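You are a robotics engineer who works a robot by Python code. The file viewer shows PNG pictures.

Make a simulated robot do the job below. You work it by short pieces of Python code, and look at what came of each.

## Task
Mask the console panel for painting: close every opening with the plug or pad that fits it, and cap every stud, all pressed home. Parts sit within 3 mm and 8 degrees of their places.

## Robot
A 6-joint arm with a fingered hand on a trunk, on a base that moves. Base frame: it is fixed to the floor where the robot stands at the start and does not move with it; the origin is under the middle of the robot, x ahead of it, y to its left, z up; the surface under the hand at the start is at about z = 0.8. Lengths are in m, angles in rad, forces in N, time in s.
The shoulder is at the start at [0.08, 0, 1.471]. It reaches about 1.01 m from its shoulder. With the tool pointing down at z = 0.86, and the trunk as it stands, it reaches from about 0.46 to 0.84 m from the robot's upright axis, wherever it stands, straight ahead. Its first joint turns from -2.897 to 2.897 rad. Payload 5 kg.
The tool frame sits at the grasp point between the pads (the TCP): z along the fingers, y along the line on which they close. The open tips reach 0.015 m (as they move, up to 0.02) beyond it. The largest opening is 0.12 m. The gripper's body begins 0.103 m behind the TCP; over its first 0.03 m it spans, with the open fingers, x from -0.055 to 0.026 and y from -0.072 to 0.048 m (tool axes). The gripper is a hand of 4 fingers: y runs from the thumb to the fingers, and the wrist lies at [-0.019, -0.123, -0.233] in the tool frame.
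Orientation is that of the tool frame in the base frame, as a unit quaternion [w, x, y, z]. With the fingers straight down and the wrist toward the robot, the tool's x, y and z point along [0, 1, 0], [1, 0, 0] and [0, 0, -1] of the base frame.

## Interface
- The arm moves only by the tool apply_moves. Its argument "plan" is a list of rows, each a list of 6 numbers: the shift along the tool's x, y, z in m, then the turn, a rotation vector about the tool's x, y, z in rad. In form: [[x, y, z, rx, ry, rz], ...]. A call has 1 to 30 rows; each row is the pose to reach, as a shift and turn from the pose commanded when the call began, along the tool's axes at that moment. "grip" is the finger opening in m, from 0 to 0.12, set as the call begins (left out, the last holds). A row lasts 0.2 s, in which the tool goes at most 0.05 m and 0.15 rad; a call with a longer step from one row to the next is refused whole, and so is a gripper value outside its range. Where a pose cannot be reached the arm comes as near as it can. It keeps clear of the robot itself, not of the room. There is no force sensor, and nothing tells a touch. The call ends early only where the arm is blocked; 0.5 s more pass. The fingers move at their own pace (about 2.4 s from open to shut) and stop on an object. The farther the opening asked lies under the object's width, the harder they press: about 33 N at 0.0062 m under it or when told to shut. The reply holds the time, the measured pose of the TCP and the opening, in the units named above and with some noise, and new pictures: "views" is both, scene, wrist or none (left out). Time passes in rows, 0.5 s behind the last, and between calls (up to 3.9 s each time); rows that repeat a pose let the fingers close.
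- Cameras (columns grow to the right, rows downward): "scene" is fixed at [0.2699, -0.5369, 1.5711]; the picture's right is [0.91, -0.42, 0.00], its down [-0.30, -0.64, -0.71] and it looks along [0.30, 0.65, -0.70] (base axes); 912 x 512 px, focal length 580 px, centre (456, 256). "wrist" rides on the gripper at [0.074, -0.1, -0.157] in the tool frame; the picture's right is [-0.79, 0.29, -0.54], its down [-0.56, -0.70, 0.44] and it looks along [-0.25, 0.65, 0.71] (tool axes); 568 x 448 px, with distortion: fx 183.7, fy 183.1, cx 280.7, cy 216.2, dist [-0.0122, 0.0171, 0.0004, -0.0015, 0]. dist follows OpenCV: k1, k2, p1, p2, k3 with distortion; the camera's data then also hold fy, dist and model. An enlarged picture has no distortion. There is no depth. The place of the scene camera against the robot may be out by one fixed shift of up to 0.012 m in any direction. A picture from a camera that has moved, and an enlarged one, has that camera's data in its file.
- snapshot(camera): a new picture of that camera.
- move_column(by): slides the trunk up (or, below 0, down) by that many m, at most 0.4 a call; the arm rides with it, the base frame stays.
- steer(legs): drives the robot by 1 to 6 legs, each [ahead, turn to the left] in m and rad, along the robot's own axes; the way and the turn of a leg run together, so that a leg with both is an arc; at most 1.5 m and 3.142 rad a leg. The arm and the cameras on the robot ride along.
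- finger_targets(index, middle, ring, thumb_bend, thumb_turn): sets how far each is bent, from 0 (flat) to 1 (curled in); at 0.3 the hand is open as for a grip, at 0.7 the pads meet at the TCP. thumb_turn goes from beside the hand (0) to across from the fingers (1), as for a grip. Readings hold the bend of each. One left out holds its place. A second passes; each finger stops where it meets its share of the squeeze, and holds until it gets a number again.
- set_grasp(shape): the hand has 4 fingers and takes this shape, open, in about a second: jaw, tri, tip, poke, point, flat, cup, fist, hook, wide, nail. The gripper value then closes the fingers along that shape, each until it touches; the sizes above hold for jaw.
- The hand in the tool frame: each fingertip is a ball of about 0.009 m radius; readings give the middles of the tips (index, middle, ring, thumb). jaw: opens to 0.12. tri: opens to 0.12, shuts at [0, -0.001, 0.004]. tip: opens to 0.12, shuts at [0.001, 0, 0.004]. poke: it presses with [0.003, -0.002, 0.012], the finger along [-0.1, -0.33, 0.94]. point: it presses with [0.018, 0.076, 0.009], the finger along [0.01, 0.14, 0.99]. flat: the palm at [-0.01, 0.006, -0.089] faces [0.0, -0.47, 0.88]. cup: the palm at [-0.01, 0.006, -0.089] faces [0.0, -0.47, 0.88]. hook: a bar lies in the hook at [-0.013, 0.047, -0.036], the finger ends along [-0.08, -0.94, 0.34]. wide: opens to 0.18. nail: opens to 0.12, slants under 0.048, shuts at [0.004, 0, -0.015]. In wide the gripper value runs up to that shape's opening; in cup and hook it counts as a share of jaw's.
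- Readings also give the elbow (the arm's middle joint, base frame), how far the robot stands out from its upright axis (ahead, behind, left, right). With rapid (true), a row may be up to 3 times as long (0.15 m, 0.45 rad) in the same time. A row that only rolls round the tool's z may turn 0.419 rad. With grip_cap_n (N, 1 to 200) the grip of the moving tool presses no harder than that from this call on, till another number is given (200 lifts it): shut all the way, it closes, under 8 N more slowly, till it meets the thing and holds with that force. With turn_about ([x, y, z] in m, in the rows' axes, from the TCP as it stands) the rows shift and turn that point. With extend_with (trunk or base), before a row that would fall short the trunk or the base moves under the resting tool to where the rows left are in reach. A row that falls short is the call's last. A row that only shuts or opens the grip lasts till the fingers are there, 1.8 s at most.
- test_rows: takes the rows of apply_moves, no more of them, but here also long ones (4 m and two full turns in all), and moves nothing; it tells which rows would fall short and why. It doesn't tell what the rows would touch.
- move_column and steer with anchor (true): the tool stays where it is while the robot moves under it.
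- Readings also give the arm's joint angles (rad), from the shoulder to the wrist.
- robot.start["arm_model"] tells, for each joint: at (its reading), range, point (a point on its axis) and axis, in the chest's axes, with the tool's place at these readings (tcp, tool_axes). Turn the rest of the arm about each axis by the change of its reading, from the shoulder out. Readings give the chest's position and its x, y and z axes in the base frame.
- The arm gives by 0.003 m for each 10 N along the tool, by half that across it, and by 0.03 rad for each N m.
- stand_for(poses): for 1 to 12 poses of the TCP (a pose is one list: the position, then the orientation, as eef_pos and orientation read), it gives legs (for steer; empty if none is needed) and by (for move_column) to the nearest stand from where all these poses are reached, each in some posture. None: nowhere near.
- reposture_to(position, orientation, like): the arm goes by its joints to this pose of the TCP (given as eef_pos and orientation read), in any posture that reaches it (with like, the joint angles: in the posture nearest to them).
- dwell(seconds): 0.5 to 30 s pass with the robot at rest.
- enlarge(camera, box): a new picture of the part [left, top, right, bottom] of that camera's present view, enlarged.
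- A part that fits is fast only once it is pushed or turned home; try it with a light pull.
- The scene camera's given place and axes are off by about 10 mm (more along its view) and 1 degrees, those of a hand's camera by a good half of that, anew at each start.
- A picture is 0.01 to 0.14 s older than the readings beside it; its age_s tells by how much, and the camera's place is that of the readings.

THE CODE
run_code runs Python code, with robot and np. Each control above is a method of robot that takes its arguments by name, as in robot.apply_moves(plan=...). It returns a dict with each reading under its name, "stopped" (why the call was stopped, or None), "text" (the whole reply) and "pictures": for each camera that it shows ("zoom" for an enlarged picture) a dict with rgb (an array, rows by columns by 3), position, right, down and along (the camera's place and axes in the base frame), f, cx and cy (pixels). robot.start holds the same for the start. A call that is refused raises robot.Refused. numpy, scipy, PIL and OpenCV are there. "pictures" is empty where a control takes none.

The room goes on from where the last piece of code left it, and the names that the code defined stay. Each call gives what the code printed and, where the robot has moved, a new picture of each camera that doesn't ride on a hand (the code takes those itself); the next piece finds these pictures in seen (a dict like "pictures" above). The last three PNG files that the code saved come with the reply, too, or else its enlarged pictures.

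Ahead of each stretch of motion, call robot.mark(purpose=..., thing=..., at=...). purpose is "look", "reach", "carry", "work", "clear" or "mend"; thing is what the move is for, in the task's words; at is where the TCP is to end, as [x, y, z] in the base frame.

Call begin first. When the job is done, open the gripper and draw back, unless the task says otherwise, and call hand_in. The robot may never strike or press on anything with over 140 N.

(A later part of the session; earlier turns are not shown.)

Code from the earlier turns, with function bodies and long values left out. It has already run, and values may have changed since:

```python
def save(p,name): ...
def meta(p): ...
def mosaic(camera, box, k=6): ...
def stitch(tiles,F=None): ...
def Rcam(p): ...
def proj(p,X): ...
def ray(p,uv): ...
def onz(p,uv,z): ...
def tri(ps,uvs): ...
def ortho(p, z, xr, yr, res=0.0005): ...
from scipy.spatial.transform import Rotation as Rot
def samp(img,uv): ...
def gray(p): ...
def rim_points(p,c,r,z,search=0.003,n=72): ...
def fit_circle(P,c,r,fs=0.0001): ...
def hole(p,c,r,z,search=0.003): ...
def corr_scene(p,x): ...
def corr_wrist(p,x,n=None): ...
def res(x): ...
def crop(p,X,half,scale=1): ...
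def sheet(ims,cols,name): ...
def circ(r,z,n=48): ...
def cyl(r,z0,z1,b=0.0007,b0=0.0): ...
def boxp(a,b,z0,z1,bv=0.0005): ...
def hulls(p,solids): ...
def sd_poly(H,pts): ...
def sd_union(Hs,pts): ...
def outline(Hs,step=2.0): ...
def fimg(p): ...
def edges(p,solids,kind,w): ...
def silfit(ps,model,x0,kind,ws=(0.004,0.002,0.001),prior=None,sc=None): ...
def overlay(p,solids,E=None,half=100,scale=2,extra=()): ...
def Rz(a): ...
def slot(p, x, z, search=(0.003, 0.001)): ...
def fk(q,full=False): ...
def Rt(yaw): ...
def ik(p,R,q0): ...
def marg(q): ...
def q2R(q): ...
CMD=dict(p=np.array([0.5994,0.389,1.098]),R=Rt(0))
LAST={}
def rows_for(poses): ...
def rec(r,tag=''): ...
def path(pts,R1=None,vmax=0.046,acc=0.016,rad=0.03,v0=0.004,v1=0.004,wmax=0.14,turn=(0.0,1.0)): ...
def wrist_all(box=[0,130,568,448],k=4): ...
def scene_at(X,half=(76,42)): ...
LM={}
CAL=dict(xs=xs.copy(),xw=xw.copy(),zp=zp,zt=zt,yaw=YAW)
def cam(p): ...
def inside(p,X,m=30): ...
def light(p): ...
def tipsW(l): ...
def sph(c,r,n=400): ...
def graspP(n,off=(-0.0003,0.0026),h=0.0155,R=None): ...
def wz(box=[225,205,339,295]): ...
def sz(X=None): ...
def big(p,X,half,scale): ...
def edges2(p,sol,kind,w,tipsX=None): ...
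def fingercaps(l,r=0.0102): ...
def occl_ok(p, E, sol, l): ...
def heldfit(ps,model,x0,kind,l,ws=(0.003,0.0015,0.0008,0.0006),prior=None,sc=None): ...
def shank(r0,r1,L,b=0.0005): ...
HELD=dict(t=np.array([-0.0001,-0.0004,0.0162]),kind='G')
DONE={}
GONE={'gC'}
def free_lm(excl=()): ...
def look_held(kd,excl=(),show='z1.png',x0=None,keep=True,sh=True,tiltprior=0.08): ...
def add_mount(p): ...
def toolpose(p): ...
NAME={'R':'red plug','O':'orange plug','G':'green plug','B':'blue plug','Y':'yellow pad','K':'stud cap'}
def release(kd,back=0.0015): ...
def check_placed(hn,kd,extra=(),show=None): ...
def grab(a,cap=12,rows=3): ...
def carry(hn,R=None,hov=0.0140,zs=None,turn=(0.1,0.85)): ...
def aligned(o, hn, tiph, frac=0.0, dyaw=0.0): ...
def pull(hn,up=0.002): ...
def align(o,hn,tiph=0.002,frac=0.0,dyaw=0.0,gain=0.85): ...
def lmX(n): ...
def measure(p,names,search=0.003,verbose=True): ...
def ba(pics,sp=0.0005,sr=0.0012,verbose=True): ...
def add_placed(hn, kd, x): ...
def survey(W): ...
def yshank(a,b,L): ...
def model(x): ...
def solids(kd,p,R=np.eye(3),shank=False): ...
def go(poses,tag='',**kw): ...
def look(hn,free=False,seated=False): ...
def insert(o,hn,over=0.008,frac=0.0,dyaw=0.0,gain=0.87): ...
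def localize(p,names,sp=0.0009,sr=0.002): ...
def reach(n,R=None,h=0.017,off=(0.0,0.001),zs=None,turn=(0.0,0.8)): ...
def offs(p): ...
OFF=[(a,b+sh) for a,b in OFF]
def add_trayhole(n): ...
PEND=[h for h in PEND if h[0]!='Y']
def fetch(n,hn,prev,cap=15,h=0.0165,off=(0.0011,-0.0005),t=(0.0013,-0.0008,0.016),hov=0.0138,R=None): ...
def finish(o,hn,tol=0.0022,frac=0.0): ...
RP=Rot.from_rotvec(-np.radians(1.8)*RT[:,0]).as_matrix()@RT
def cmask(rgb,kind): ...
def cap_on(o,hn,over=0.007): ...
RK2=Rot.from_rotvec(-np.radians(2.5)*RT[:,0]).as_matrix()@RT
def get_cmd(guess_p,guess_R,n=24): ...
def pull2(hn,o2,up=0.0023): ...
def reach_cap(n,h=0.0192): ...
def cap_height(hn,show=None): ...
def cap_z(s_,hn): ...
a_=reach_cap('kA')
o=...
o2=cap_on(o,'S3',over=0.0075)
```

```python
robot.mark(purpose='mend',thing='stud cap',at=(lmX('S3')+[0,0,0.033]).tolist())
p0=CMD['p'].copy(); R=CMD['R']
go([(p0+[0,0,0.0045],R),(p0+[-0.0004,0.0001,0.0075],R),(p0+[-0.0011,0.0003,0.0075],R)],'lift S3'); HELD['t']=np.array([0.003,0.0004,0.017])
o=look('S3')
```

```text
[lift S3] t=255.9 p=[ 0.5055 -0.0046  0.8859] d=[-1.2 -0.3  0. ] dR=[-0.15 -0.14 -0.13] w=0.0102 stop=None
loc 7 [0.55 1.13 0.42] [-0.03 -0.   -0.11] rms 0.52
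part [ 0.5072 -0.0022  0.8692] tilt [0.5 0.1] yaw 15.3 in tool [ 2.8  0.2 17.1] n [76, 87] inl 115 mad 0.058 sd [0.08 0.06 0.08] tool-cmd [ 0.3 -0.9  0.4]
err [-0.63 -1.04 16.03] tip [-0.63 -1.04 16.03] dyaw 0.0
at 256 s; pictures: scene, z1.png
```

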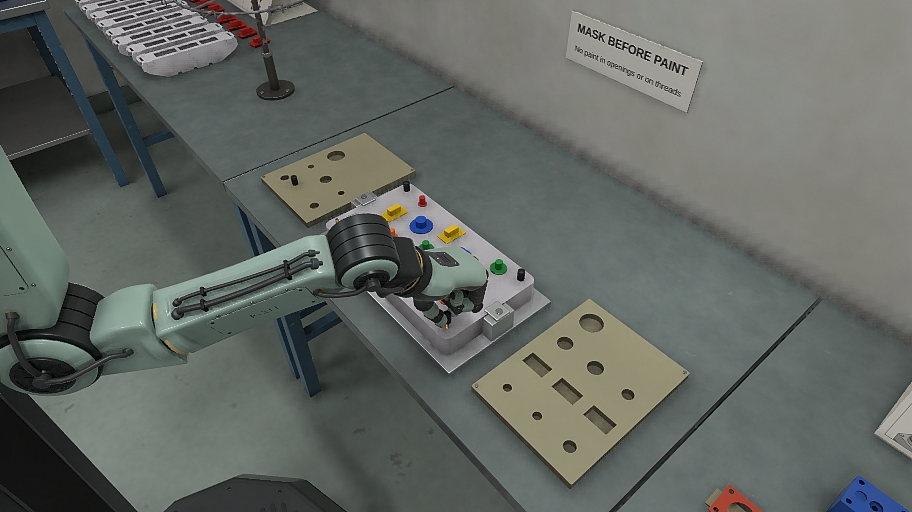

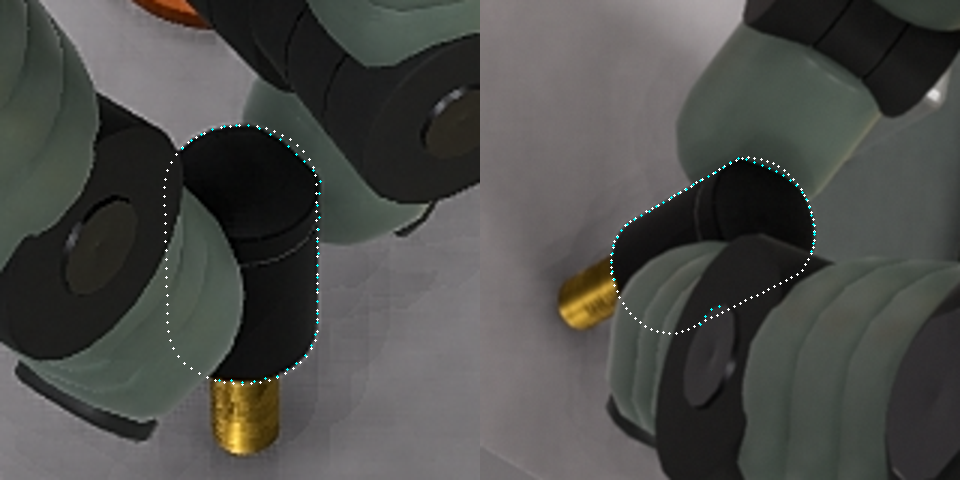

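```python
o['tip'][0]=-0.0001
o2=cap_on(o,'S3',over=0.0075)
if o2['err'][2]<0.0008: o3=pull2('S3',o2)
```

```text
[start S3] t=257.1 p=[ 0.5066 -0.004   0.8791] d=[-0.2 -0.7  1.3] dR=[-0.15 -0.14 -0.13] w=0.0101 stop=None
loc 7 [ 0.57 -0.38  0.25] [ 0.01 -0.06 -0.05] rms 0.55
part [ 0.5076 -0.0011  0.862 ] tilt [-0.6 -1.5] yaw 15.3 in tool [ 2.1  0.7 16.7] n [74, 88] inl 129 mad 0.061 sd [0.09 0.06 0.07] tool-cmd [-0.  -0.2  0.8]
err [-0.21  0.05  8.81] tip [-0.21  0.05  8.81] dyaw 0.0
[press S3] t=258.3 p=[ 0.5081 -0.0035  0.8689] d=[ 1.3 -0.2  6.6] dR=[-0.02 -0.53 -0.12] w=0.0101 stop=None
[[0.0032, 0.011, 0.0029], [-0.0112, -0.0035, -0.069], [-0.0329, -0.0048, -0.077], [0.0008, -0.013, 0.0028]]
loc 6 [ 0.58 -0.13  0.66] [-0.05 -0.06 -0.05] rms 0.65
part [ 0.5079 -0.0009  0.8535] tilt [-0.2 -0.6] yaw 15.3 in tool [ 2.4  0.  14.9] n [61, 89] inl 126 mad 0.056 sd [0.09 0.06 0.07] tool-cmd [ 0.9 -0.1  6.1]
err [0.03 0.29 0.38] tip [0.03 0.29 0.38] dyaw 0.0
[pull S3] t=259.3 p=[ 0.5061 -0.0037  0.8708] d=[-0.7 -0.4  0.1] dR=[-0.09 -0.05 -0.12] w=0.0083 stop=None
[[0.0017, 0.0125, 0.0046], [-0.0112, -0.0035, -0.069], [-0.0329, -0.0048, -0.077], [0.0008, -0.013, 0.0028]] [0.0005, -0.0002, 1.4711]
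loc 7 [ 0.66  0.88 -0.01] [ 0.01 -0.03 -0.04] rms 0.61
part [ 0.5079 -0.0009  0.8535] tilt [-0.2 -0.6] yaw 15.4 in tool [ 1.9  0.8 16.5] n [63, 89] inl 123 mad 0.048 sd [0.09 0.06 0.07] tool-cmd [ 0.2  0.2 -0.7]
err [0.08 0.3  0.36] tip [0.08 0.3  0.36] dyaw 0.0
RISE -0.03
at 259 s; pictures: scene, z1.png
```

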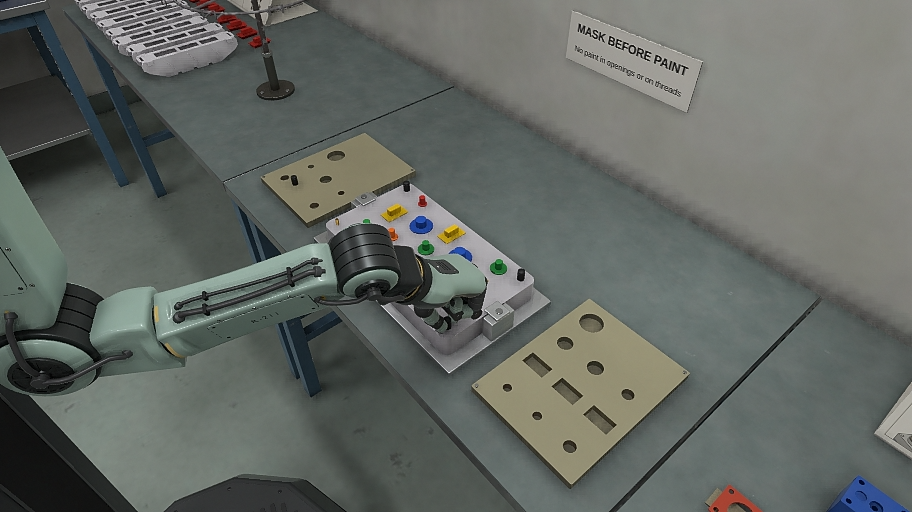

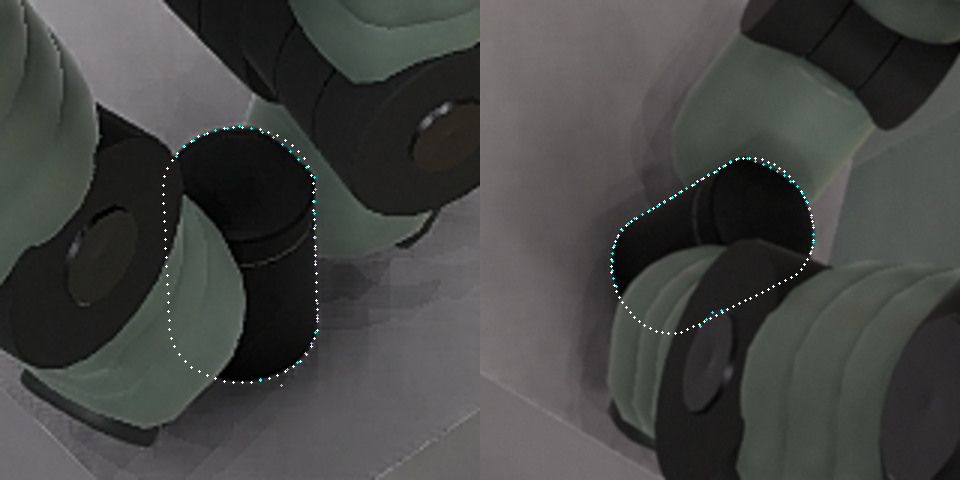

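```python
DONE['S3']='kA'; PEND.append('S3'); zS3=cap_z(o3['s'],'S3')
release('K',back=0.001); a_=reach_cap('kB'); print('S3 held',zS3,'now',cap_z(sz(lmX('S3')),'S3'))
if np.abs(a_['corr']).max()<0.003:
    grab(a_,14,rows=4); HELD['t']=np.array([0.0022,0.0,0.0174]); o=carry('S1',RK2,hov=0.018); survey(o['W'])
```

```text
[clear] t=261.7 p=[ 0.5062 -0.0024  0.8949] d=[-0.6  0.9  2.2] dR=[-0.09 -0.05 -0.12] w=0.0244 stop=None
[reach kB] t=265.3 p=[0.3862 0.5186 0.8355] d=[1.1 2.4 0.4] dR=[-0.25 -0.07 -0.13] w=0.0274 stop=None
loc 5 [-0.14  0.2   0.52] [ 0.08 -0.11 -0.06] rms 0.52
tool-cmd [0.8 1.7 0. ] part in tool [-0.2 -1.8 19.8] tips [[0.0012, 0.0225, 0.0051], [-0.0109, -0.0042, -0.0565], [-0.0335, -0.0086, -0.0662], [-0.0002, -0.0236, 0.0028]]
cap seen [ 0.19 -0.12] [115] 0.068
corr [ 0.     -0.0017 -0.0006]
S3 held 0.75 now 0.89
[close kB] t=266.6 p=[0.3853 0.516  0.8357] d=[0.2 1.5 1.3] dR=[-0.09 -0.05  0.04] w=0.0085 stop=None
[[0.0034, 0.0102, 0.005], [-0.0108, -0.0049, -0.0578], [-0.0329, -0.0089, -0.0686], [-0.0003, -0.0167, 0.0029]]
[hover S1] t=269.3 p=[0.4196 0.3042 0.8886] d=[-1.8 -0.8  0.1] dR=[-0.09 -0.05 -0.12] w=0.0058 stop=None
[[0.0026, 0.0109, 0.0058], [-0.0103, -0.0025, -0.0696], [-0.0333, -0.0046, -0.0782], [0.002, -0.016, 0.0035]]
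loc 7 [-1.21  0.42  0.04] [-0.12  0.03 -0.03] rms 0.59
part [0.4183 0.307  0.8681] tilt [-0.4 -0. ] yaw 15.3 in tool [ 3.7 -2.6 20.1] n [78, 84] inl 129 mad 0.056 sd [0.08 0.06 0.07] tool-cmd [-0.6 -1.1 -0.3]
err [-4.03 -0.39 14.9 ] tip [-4.03 -0.39 14.9 ] dyaw 0.0
PLACED O3 [0.22 0.21 0.31] tilt [-0.3  1.1  0. ] 0.05
PLACED R2 [0.19 0.31 0.29] tilt [-0.4  1.1  0. ] 0.056
PLACED O2 [0.14 0.53 0.41] tilt [ 0.1 -0.1  0. ] 0.074
PLACED S2 [0.07 0.2  0.38] tilt [ 0.5 -0.2  0. ] 0.075
PLACED S3 [0.01 0.35 0.51] tilt [ 0.3 -0.1  0. ] 0.053
at 269 s; pictures: scene, z2.png, z1.png
```

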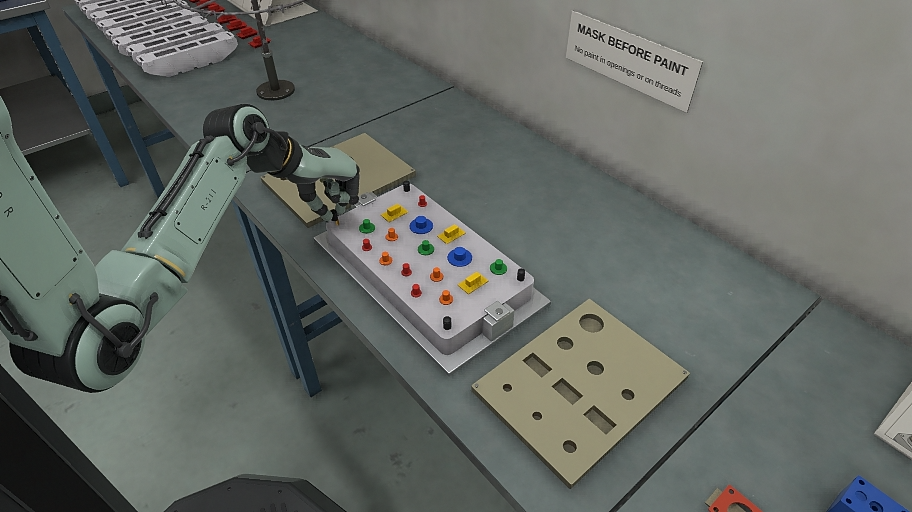

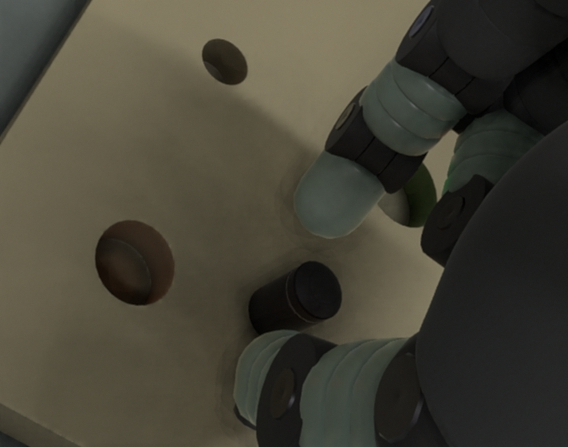

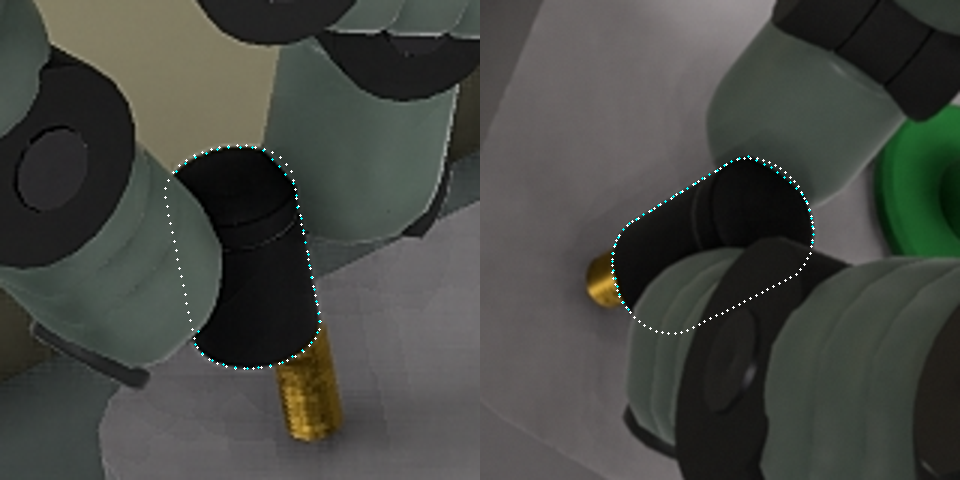

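```python
o=align(o,'S1',0.016,0.0,gain=0.9); OFF.pop()
```

```text
[align S1] t=269.9 p=[0.4244 0.3051 0.8894] d=[-0.7 -0.3 -0.2] dR=[-0.16 -0.14  0.04] w=0.0066 stop=None
loc 11 [ 0.06  0.13 -0.23] [-0.08  0.04 -0.06] rms 0.53
part [0.4221 0.3078 0.8692] tilt [-0.5  0.3] yaw 15.3 in tool [ 3.7 -2.6 20. ] n [75, 85] inl 126 mad 0.045 sd [0.07 0.06 0.06] tool-cmd [-0.4 -0.6 -0.3]
err [-0.21  0.46 16.  ] tip [-0.21  0.46 16.  ] dyaw 0.0
at 270 s; pictures: scene, z1.png
```

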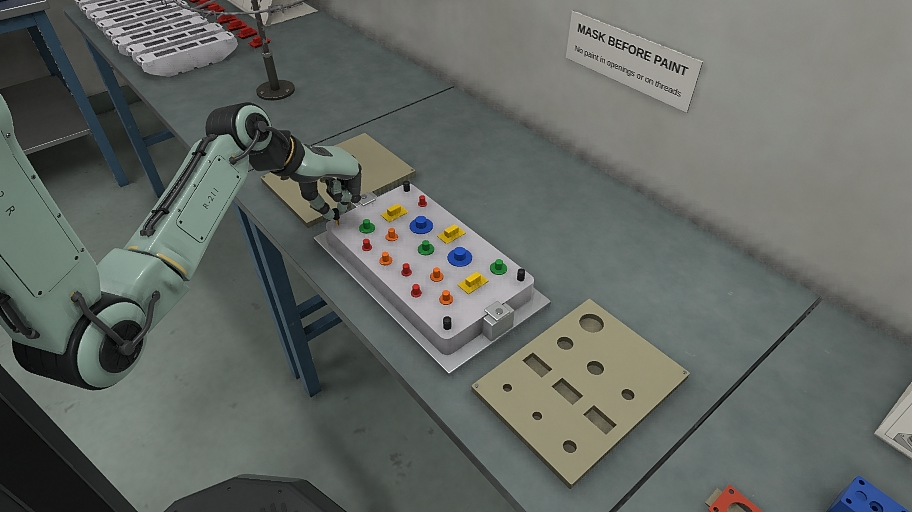

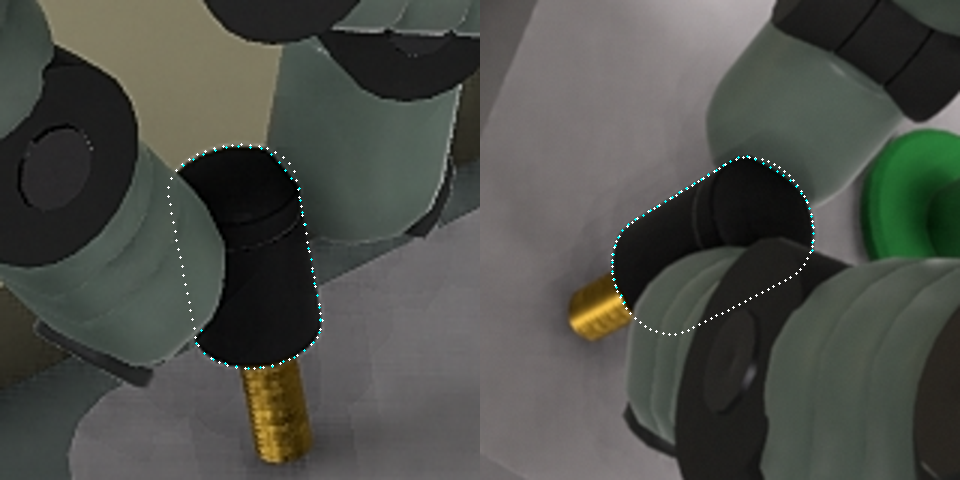

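```python
o['tip'][0]=0.0; o['tip'][1]=0.0003
o2=cap_on(o,'S1',over=0.008)
if o2['err'][2]<0.0008: o3=pull2('S1',o2,up=0.0025)
```

```text
[start S1] t=271.1 p=[0.4251 0.3047 0.8803] d=[ 0.  -0.4 -1.3] dR=[-0.16 -0.14  0.04] w=0.0074 stop=None
loc 11 [-0.1   0.41 -0.21] [-0.12 -0.03 -0.08] rms 0.5
part [0.4221 0.3079 0.8611] tilt [-1.1  2.4] yaw 15.3 in tool [ 3.4 -3.2 19.7] n [75, 85] inl 127 mad 0.057 sd [0.09 0.06 0.07] tool-cmd [ 0.1  0.1 -0.7]
err [-0.24  0.51  7.95] tip [-0.24  0.51  7.95] dyaw 0.0
[press S1] t=272.4 p=[0.4243 0.3054 0.8694] d=[-0.8  0.3  3.8] dR=[ 0.12 -0.35 -0.12] w=0.0083 stop=None
[[0.0021, 0.0097, 0.0053], [-0.0109, -0.0016, -0.0689], [-0.0333, -0.0046, -0.0782], [-0.0011, -0.0148, 0.0036]]
loc 10 [-0.14  1.11 -0.81] [-0.03  0.05 -0.17] rms 0.58
part [0.4227 0.3078 0.8541] tilt [2.1 0.3] yaw 15.3 in tool [ 3.5 -2.3 14.9] n [42, 79] inl 112 mad 0.047 sd [0.21 0.09 0.06] tool-cmd [ 0.1 -0.2  3.5]
err [0.37 0.48 0.93] tip [0.37 0.48 0.93] dyaw 0.0
at 272 s; pictures: scene, z1.png
```

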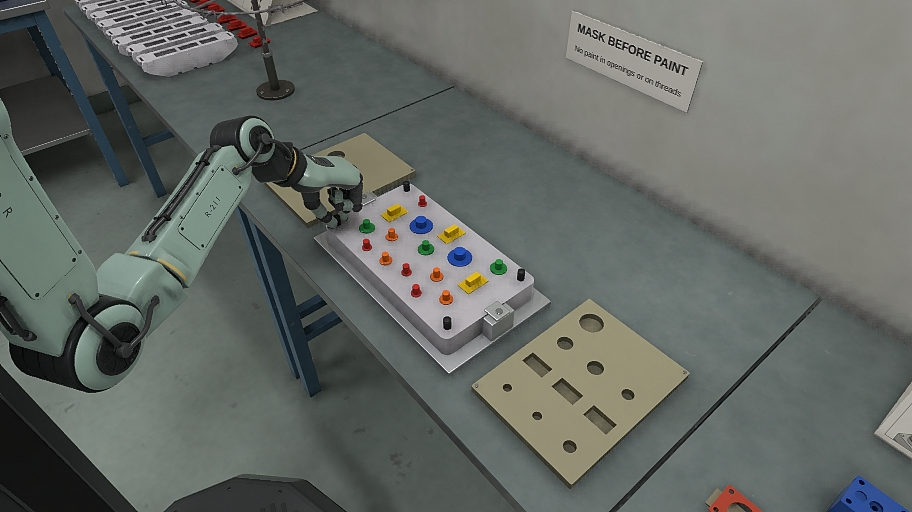

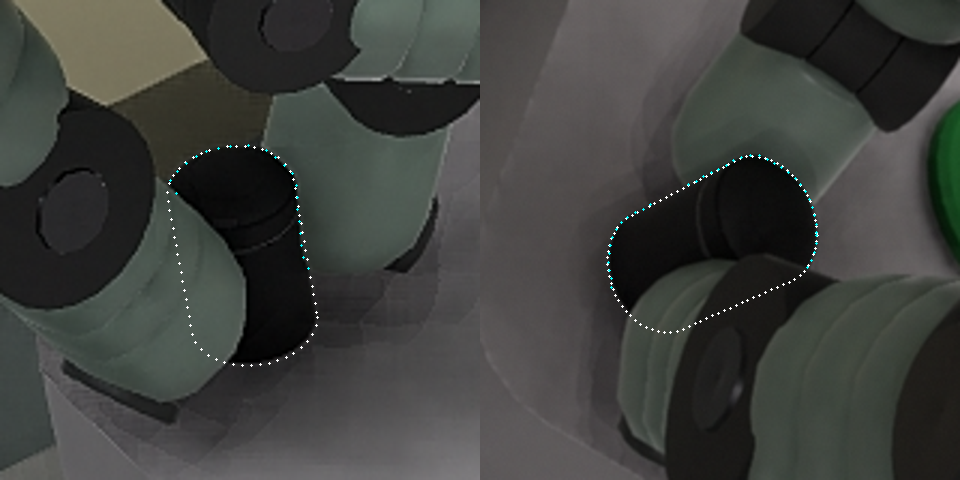

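```python
p0=CMD['p'].copy(); R=CMD['R']
go([(p0-[0,0,d],R) for d in (0.002,0.0035)],'press S1'); print(LAST['fingertips'])
o2=look('S1',seated=True)
```

```text
[press S1] t=273.1 p=[0.4246 0.3055 0.8683] d=[-0.5  0.4  6.2] dR=[ 0.12 -0.35 -0.12] w=0.0069 stop=None
[[0.0025, 0.009, 0.0053], [-0.0109, -0.0016, -0.0689], [-0.0333, -0.0046, -0.0782], [-0.0011, -0.0148, 0.0036]]
loc 7 [ 1.72 -0.09  1.48] [-0.03  0.08 -0.04] rms 0.7
part [0.4227 0.3075 0.8534] tilt [-0.5 -1.3] yaw 15.3 in tool [ 2.7 -2.4 14.5] n [42, 80] inl 112 mad 0.032 sd [0.13 0.06 0.06] tool-cmd [0.  0.2 5.9]
err [0.39 0.16 0.2 ] tip [0.39 0.16 0.2 ] dyaw 0.0
at 273 s; pictures: scene, z1.png
```

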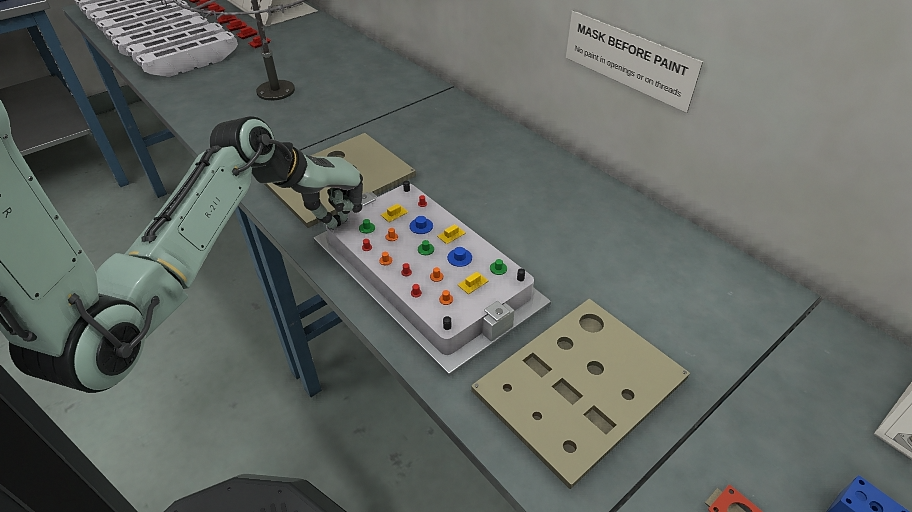

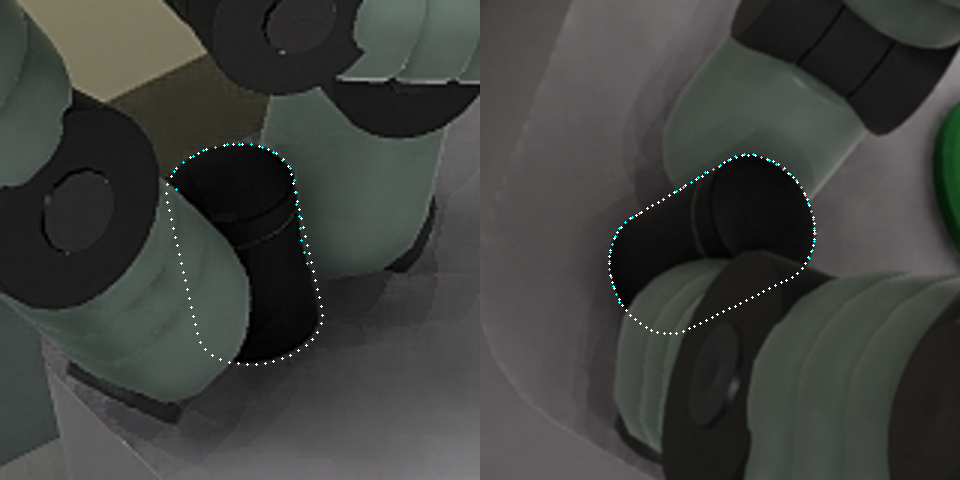

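```python
o3=pull2('S1',o2,up=0.0025)
```

```text
[pull S1] t=274.0 p=[0.4245 0.3038 0.8702] d=[-0.6 -1.3 -0.3] dR=[-0.15 -0.14 -0.13] w=0.0062 stop=None
[[0.0039, 0.0095, 0.0054], [-0.0109, -0.0016, -0.0689], [-0.0333, -0.0046, -0.0782], [-0.0005, -0.0146, 0.0027]] [0.0011, 0.0013, 1.4712]
loc 10 [ 0.4   0.51 -0.23] [-0.04 -0.01 -0.04] rms 0.56
part [0.4227 0.3076 0.8533] tilt [-0.4 -1.4] yaw 15.3 in tool [ 3.5 -2.3 15.9] n [43, 75] inl 93 mad 0.056 sd [0.19 0.07 0.07] tool-cmd [ 0.  -0.4 -1.1]
err [0.35 0.25 0.18] tip [0.35 0.25 0.18] dyaw 0.0
RISE -0.02
at 274 s; pictures: scene, z1.png
```

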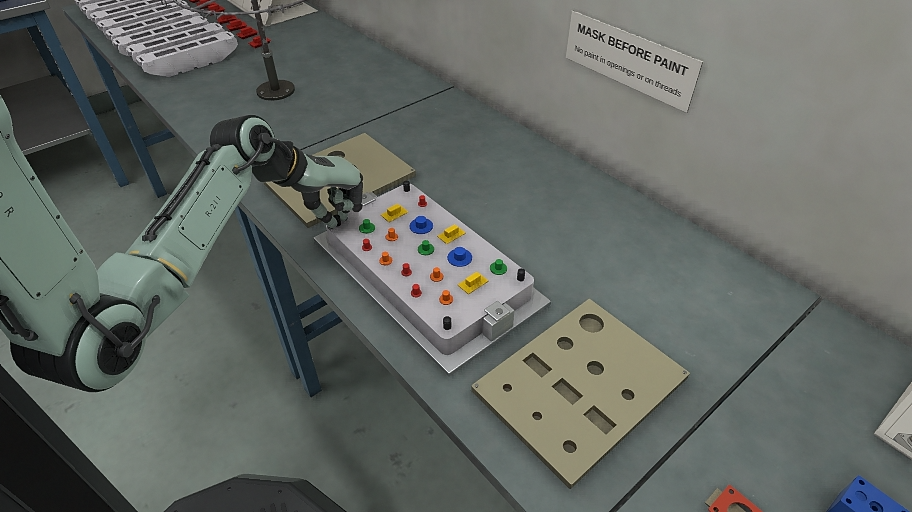

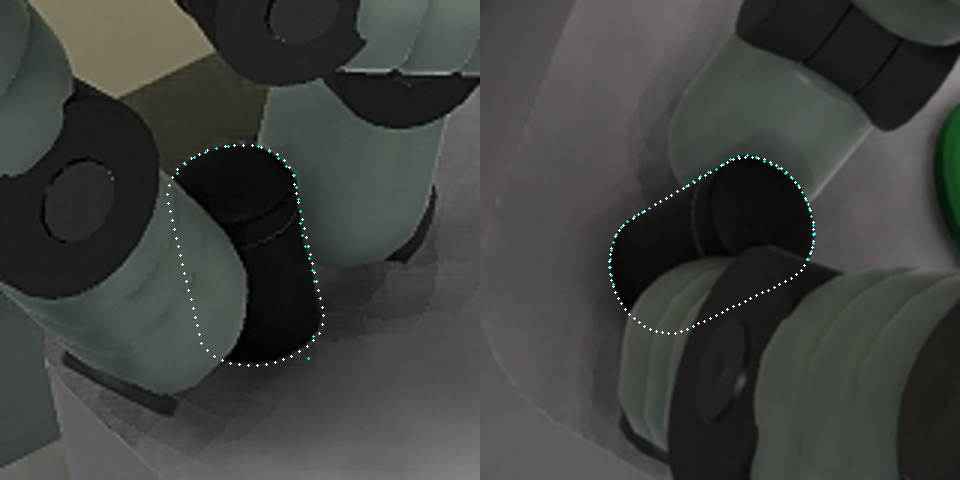

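```python
DONE['S1']='kB'; zS1=cap_z(o3['s'],'S1')
p0=CMD['p'].copy(); R=CMD['R']; robot.mark(purpose='clear',thing='stud cap',at=(p0+[0,0,0.05]).tolist())
go([(p0+[0,0,d],R) for d in (-0.0005,-0.0005,0.002,0.012,0.028,0.043,0.05)],'clear',grip=0.025)
print('S1 held',zS1,'now',cap_z(sz(lmX('S1')),'S1'))
Wf=wrist_all([100,120,520,448],k=5); Wf['cam']='w'; localize(Wf,free_lm()); fimg(Wf)
_,tl=mosaic('scene',[315,170,545,345]); Sf=stitch(tl,3482.4); Sf['cam']='s'; fimg(Sf); save(Sf,'sf.png')
def full_survey(Sf,Ws):
    for hn in sorted(DONE):
        kd=LM[DONE[hn]]['kind']; X=lmX(hn)
        if kd=='Y': continue
        cs=[cam(Sf)]+[cam(W) for W in Ws if inside(cam(W),X,40)]
        def model(x): return solids(kd,x[:3],Rot.from_rotvec([x[3],x[4],0]).as_matrix())
        x,i=heldfit(cs,model,np.r_[X+[0,0,0.0005],0,0],kd,-1,ws=(0.002,0.001,0.0007),sc=[.001]*3+[.05]*2,prior=lambda x:np.r_[(x[:2]-X[:2])*300,x[3:5]*1.0])
        fr=[round(n_/len(outline(hulls(c_,model(x)))[0]),2) for n_,c_ in zip(i['n'],cs)]
        print(hn,((x[:3]-X)*1000).round(2),'tilt',np.degrees(x[3:5]).round(1),fr,round(i['mad'],3))
full_survey(Sf,[Wf])
```

```text
[clear] t=276.6 p=[0.4236 0.307  0.9211] d=[-1.5  1.9  0.6] dR=[-0.09 -0.05 -0.12] w=0.0245 stop=None
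S1 held 0.34 now 0.69
loc 15 [ 0.75  0.13 -0.  ] [ 0.   -0.01 -0.07] rms 0.54
B1 [ 0.62  1.72 -1.2 ] tilt [ 0.4 -0.1] [1.0, 0.0] 0.036
B2 [ 0.57  1.29 -0.93] tilt [ 0.4 -0.1] [1.0, 0.0] 0.035
G1 [0.27 0.3  0.48] tilt [-0.2  1.8] [1.0, 0.54] 0.05
G2 [ 0.48  1.24 -0.98] tilt [ 0.4 -0.2] [1.0, 0.0] 0.032
G3 [ 1.08  1.49 -1.32] tilt [1.9 0.5] [1.0, 0.0] 0.035
O1 [ 1.06  2.64 -1.14] tilt [-1.6  3.2] [1.0, 0.0] 0.032
O2 [0.13 0.54 0.42] tilt [ 0.2 -0.1] [1.0, 0.7] 0.064
O3 [0.21 0.23 0.26] tilt [-0.4  1.1] [1.01, 1.0] 0.057
O4 [-0.03  0.15  0.27] tilt [-0.3 -0.9] [1.0, 1.0] 0.057
R1 [0.08 0.09 0.35] tilt [ 3.6 -0.2] [1.0, 0.14] 0.043
R2 [0.16 0.26 0.33] tilt [-0.6  1. ] [1.0, 1.0] 0.057
R3 [0.17 0.04 0.23] tilt [2.6 0.6] [1.0, 1.0] 0.062
R4 [0.15 0.27 0.89] tilt [0.  0.3] [1.0, 0.0] 0.059
S1 [0.06 0.22 0.51] tilt [-0.2 -0.2] [0.9, 1.0] 0.028
S2 [0.04 0.14 0.34] tilt [ 0.1 -0.1] [1.0, 1.0] 0.065
S3 [-0.02  0.31  0.58] tilt [ 0.2 -0.1] [1.0, 0.8] 0.049
S4 [0.08 0.33 0.51] tilt [ 0.4 -0.3] [1.0, 0.49] 0.033
at 277 s; pictures: scene, sf.png
```

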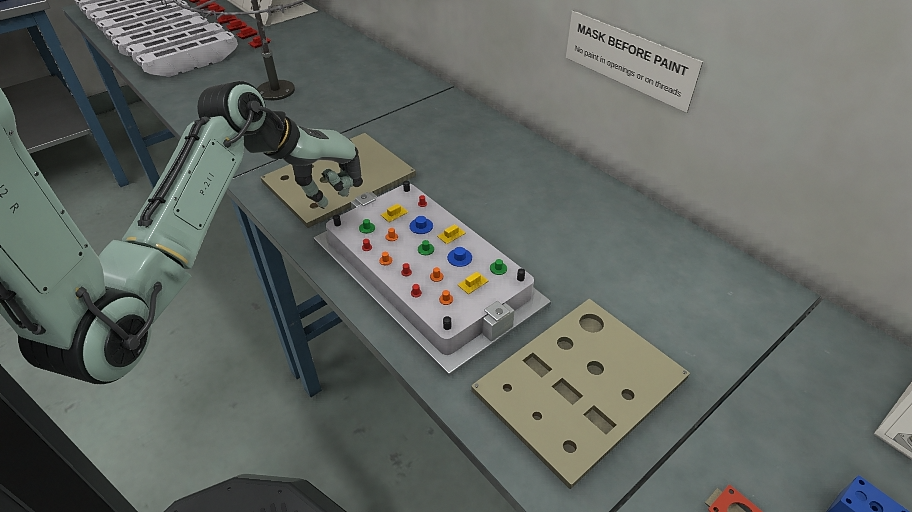

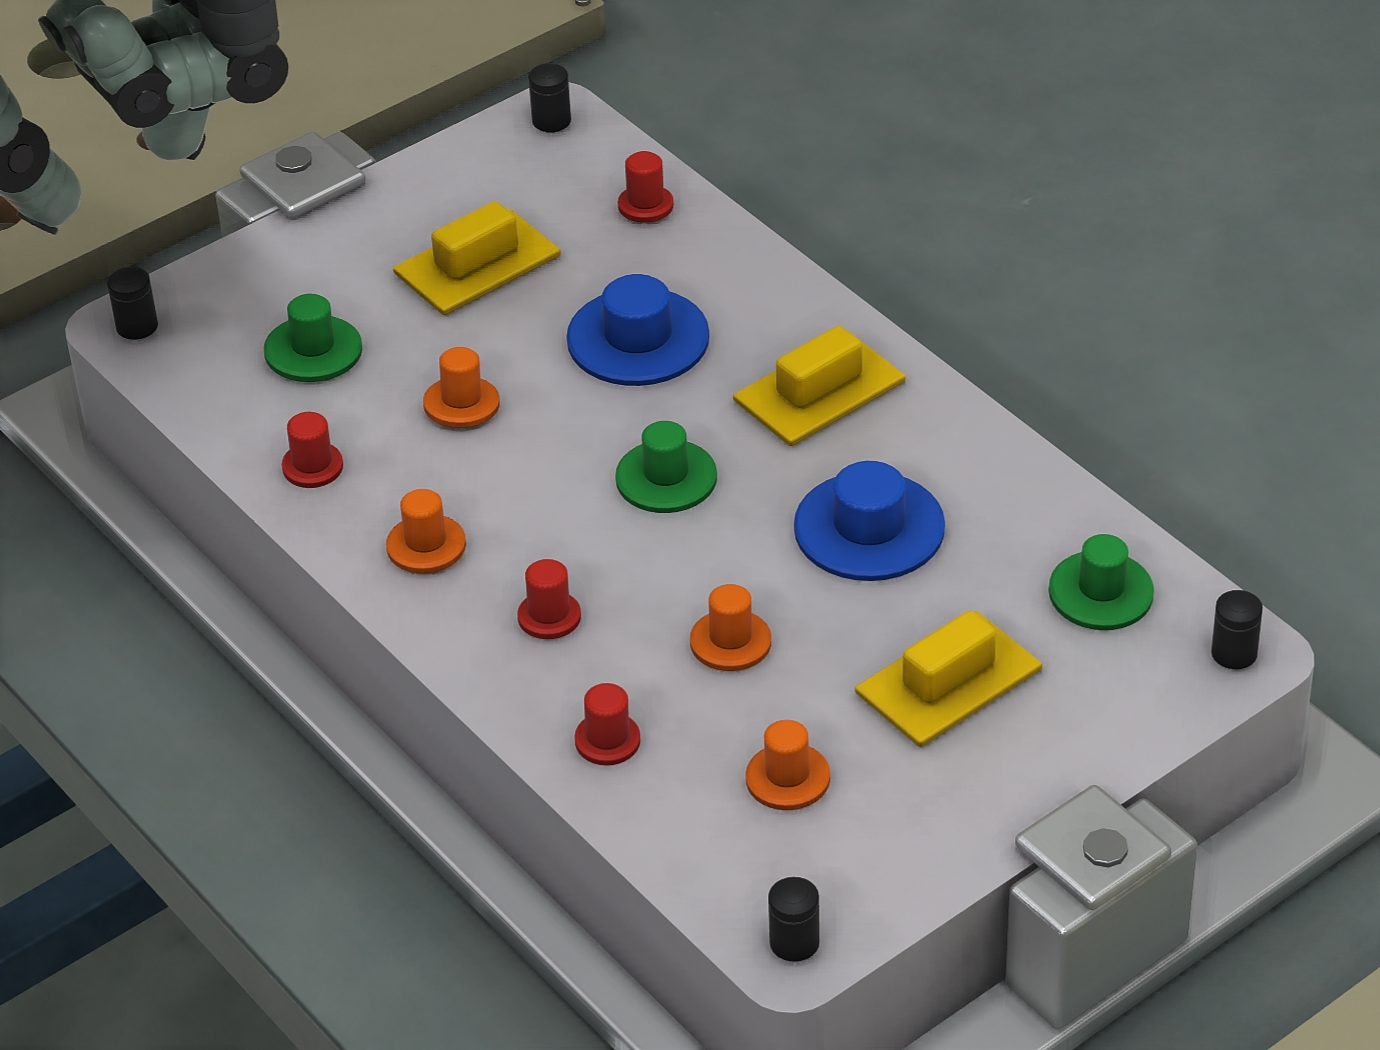

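```python
c=cam(Sf); ims=[]
for hn in sorted(DONE):
    kd=LM[DONE[hn]]['kind']; X=lmX(hn)
    def model(x):
        R=Rot.from_rotvec([x[3],x[4],0]).as_matrix()@Rz(CAL['yaw']+np.pi/2+x[5])
        if kd=='Y': return [P@R.T+x[:3] for P in [boxp(.0140,.0228,0,0.0018),boxp(.005,.0128,0,0.0175,0.0012)]]
        return solids(kd,x[:3],R)
    x,i=heldfit([c],model,np.r_[X+[0,0,0.0005],0,0,0],kd,-1,ws=(0.002,0.001,0.0007),sc=[.001]*3+[.05]*3,prior=lambda x:np.r_[(x[:2]-X[:2])@c['along'][:2]*20000,x[3:6]*(20 if kd=='Y' else 1.0)])
    print(hn,((x[:3]-X)*1000).round(2),'tilt',np.degrees(x[3:6]).round(1),round(i['mad'],3))
    if hn in('R4','R2','O1','O3','G1','Y1','Y2','Y3'): ims.append(overlay(c,model(np.r_[X,0,0,0]),None,100 if kd=='Y' else 66,2 if kd=='Y' else 3.03).resize((400,400)))
sheet(ims,4,'z1.png')
```

```text
B1 [-0.01  0.    0.38] tilt [ 0.2 -0.  -0.1] 0.038
B2 [-0.02  0.01  0.44] tilt [ 0.2 -0.   2. ] 0.03
G1 [ 0.18 -0.08  0.83] tilt [-0.2  1.8 -3.2] 0.044
G2 [ 0.02 -0.01  0.27] tilt [ 0.3 -0.2 -1.6] 0.026
G3 [ 0.16 -0.07  0.49] tilt [1.7 0.7 2.4] 0.03
O1 [ 0.27 -0.12  1.41] tilt [-1.8  3.2 -0.3] 0.041
O2 [-0.01  0.    0.99] tilt [ 0.7 -0.3  3.2] 0.048
O3 [ 0.1  -0.05  0.66] tilt [0.1 1.  2.6] 0.036
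O4 [-0.07  0.03  0.5 ] tilt [ 0.3 -1.1  3.6] 0.03
R1 [ 0.05 -0.02  0.44] tilt [ 3.5 -0.1 -2.9] 0.041
R2 [ 0.08 -0.03  0.8 ] tilt [ 0.5  0.7 -0.5] 0.036
R3 [ 0.15 -0.07  0.49] tilt [ 3.4  0.4 -1.5] 0.034
R4 [ 0.04 -0.02  1.16] tilt [ 0.3  0.3 -1.9] 0.062
S1 [-0.03  0.02  1.01] tilt [ 3.3 -0.4  0.8] 0.025
S2 [-0.04  0.02  0.68] tilt [ 2.1 -0.6 -3.7] 0.036
S3 [-0.12  0.05  1.02] tilt [ 0.6 -0.2 -0.9] 0.037
S4 [-0.12  0.05  0.93] tilt [ 0.9 -0.6  2.8] 0.023
Y1 [ 0.09 -0.04  0.93] tilt [ 1.9 -0.1 -0.1] 0.111
Y2 [ 0.08 -0.04  0.92] tilt [ 1.4 -0.4 -0.5] 0.07
Y3 [ 0.04 -0.02  1.07] tilt [ 0.8 -0.7 -0.1] 0.053
at 277 s; pictures: z1.png
```

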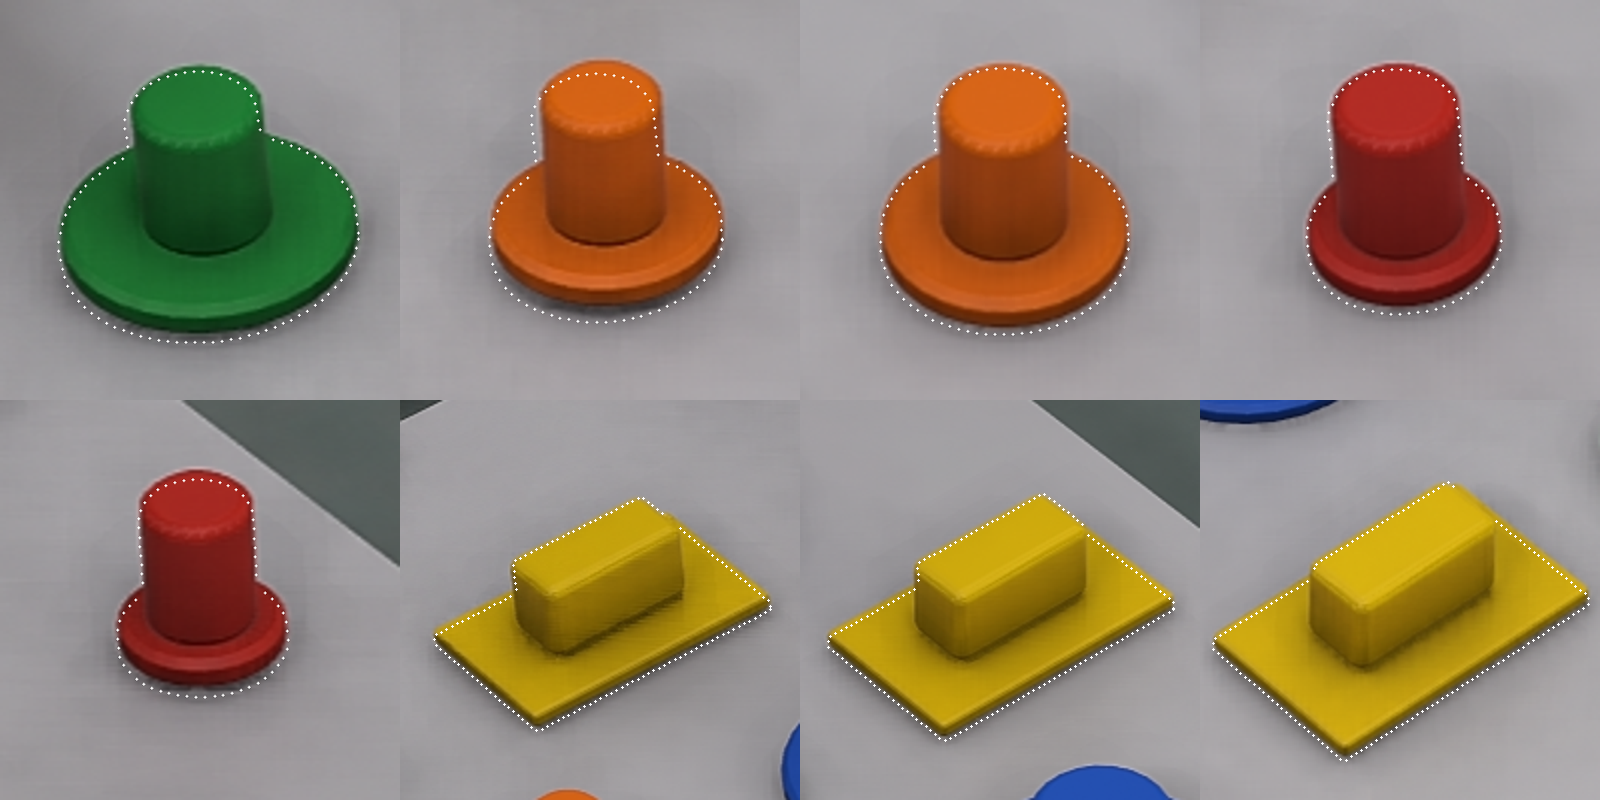

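```python
def revisit(hn,kd,top):
    X=lmX(hn); g=X+top+[0,0,0.0178]-RP@np.array([0.0012,-0.0004,0]); gc=g-offs(g)
    robot.mark(purpose='mend',thing=NAME[kd],at=g.tolist())
    pts=[np.r_[gc[:2],0.915],gc] if CMD['p'][2]>0.91 else [np.r_[CMD['p'][:2],0.915],np.r_[gc[:2],0.915],gc]
    go(path(pts,RP,rad=0.025,v0=0.008,v1=0.002,acc=0.012),'revisit '+hn,grip=0.023)
    HELD.update(kind=kd,n=DONE[hn]); o=look_held(kd,[hn,'p'+hn],x0=np.r_[X+[0,0,0.0008],0,0,0],sh=False,keep=False)
    print('err',((o['x'][:3]-X)*1000).round(2)); o['corr']=g-o['tp']; print(o['corr']); return o
if 'pO1' in LM: GONE.add('pO1')
o=revisit('O1','O',np.array([0.0006,0.0004,0]))
```

```text
[revisit O1] t=278.3 p=[0.5018 0.23   0.8701] d=[-0.3 -0.2 -0.9] dR=[-0.24 -0.03  0.04] w=0.0228 stop=None
loc 9 [-0.46 -0.05  0.35] [-0.03  0.   -0.02] rms 0.8
part [0.5011 0.231  0.8539] tilt [-2.3  3.4] yaw 15.5 in tool [ 1.5 -0.9 17.1] n [105, 126] inl 170 mad 0.069 sd [0.05 0.05 0.06] tool-cmd [-0.2 -0.5  0.1]
err [0.44 0.5  0.78]
[ 0.0001  0.0002 -0.0001]
at 278 s; pictures: scene, z1.png
```

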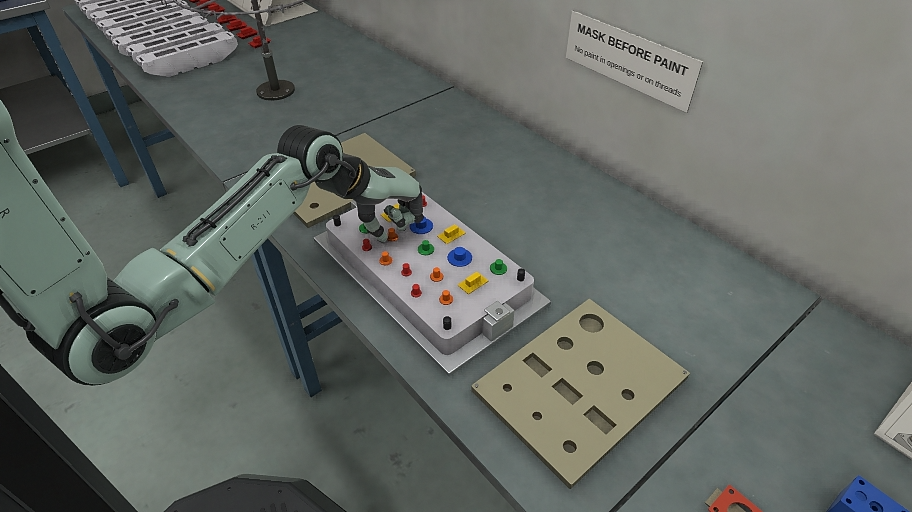

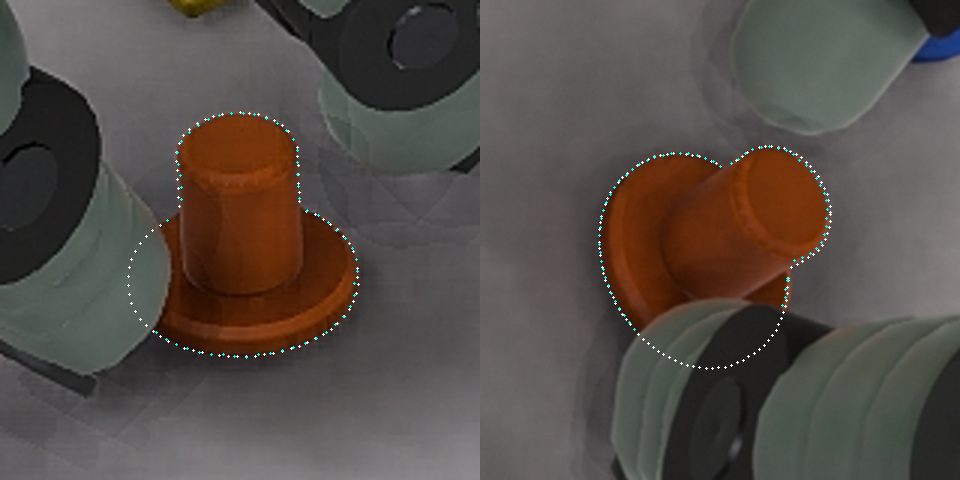

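```python
def repress(hn,o,shift):
    kd=HELD['kind']; R=CMD['R']; p1=CMD['p']+np.clip(o['corr'],-0.003,0.003)+[0,0,0.0005]
    go([(p1,R)]*3,'close '+hn,grip=0.0,grip_cap_n=14); print(LAST['fingertips'])
    robot.mark(purpose='work',thing=NAME[kd],at=(lmX(hn)+[0,0,0.016]).tolist())
    go([(p1+np.array(shift)*f-[0,0,d],R) for f,d in ((0.7,0.003),(1,0.007),(1,0.0105))],'press '+hn); print(LAST['fingertips'])
    o2=look(hn,seated=True); o3=pull2(hn,o2,up=0.0026); return o2,o3
o2,o3=repress('O1',o,[-0.0008,-0.0007,0])
```

```text
[close O1] t=280.2 p=[0.502  0.2312 0.8711] d=[-0.2  0.8 -0.2] dR=[-0.15 -0.1   0.04] w=0.006 stop=None
[[0.0031, 0.01, 0.0055], [-0.0105, -0.0045, -0.0672], [-0.0327, -0.0065, -0.0746], [0.0, -0.0154, 0.0033]]
[press O1] t=281.3 p=[0.503  0.2297 0.8676] d=[1.6 0.  6.8] dR=[ 0.15 -0.47  0.04] w=0.0068 stop=None
[[0.0029, 0.0095, 0.0054], [-0.011, -0.0029, -0.0684], [-0.0341, -0.0048, -0.0778], [0.0, -0.0154, 0.0033]]
loc 9 [ 0.09 -0.04  0.12] [-0.05  0.01 -0.  ] rms 0.8
part [0.5007 0.2307 0.8531] tilt [-0.1 -0.2] yaw 15.5 in tool [ 0.7 -2.1 15.1] n [82, 91] inl 130 mad 0.063 sd [0.08 0.06 0.06] tool-cmd [0.9 0.7 7.4]
err [ 0.04  0.14 -0.05] tip [  0.08   0.13 -10.25] dyaw 0.0
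[pull O1] t=282.4 p=[0.5018 0.2298 0.8698] d=[ 0.4  0.1 -1.1] dR=[-0.15 -0.1   0.04] w=0.0078 stop=None
[[0.0029, 0.0105, 0.0046], [-0.011, -0.0029, -0.0684], [-0.0341, -0.0048, -0.0778], [0.0, -0.0154, 0.0033]] [0.0007, -0.0006, 1.4705]
loc 9 [ 0.16  0.9  -0.51] [-0.04 -0.04 -0.  ] rms 0.8
part [0.5007 0.2306 0.8532] tilt [ 0.1 -0.4] yaw 15.5 in tool [ 1.1 -1.5 16.5] n [85, 91] inl 132 mad 0.063 sd [0.08 0.05 0.06] tool-cmd [ 0.5  0.2 -1.2]
err [-0.01  0.08 -0.01] tip [  0.07   0.11 -10.21] dyaw 0.0
RISE 0.04
at 282 s; pictures: scene, z1.png
```

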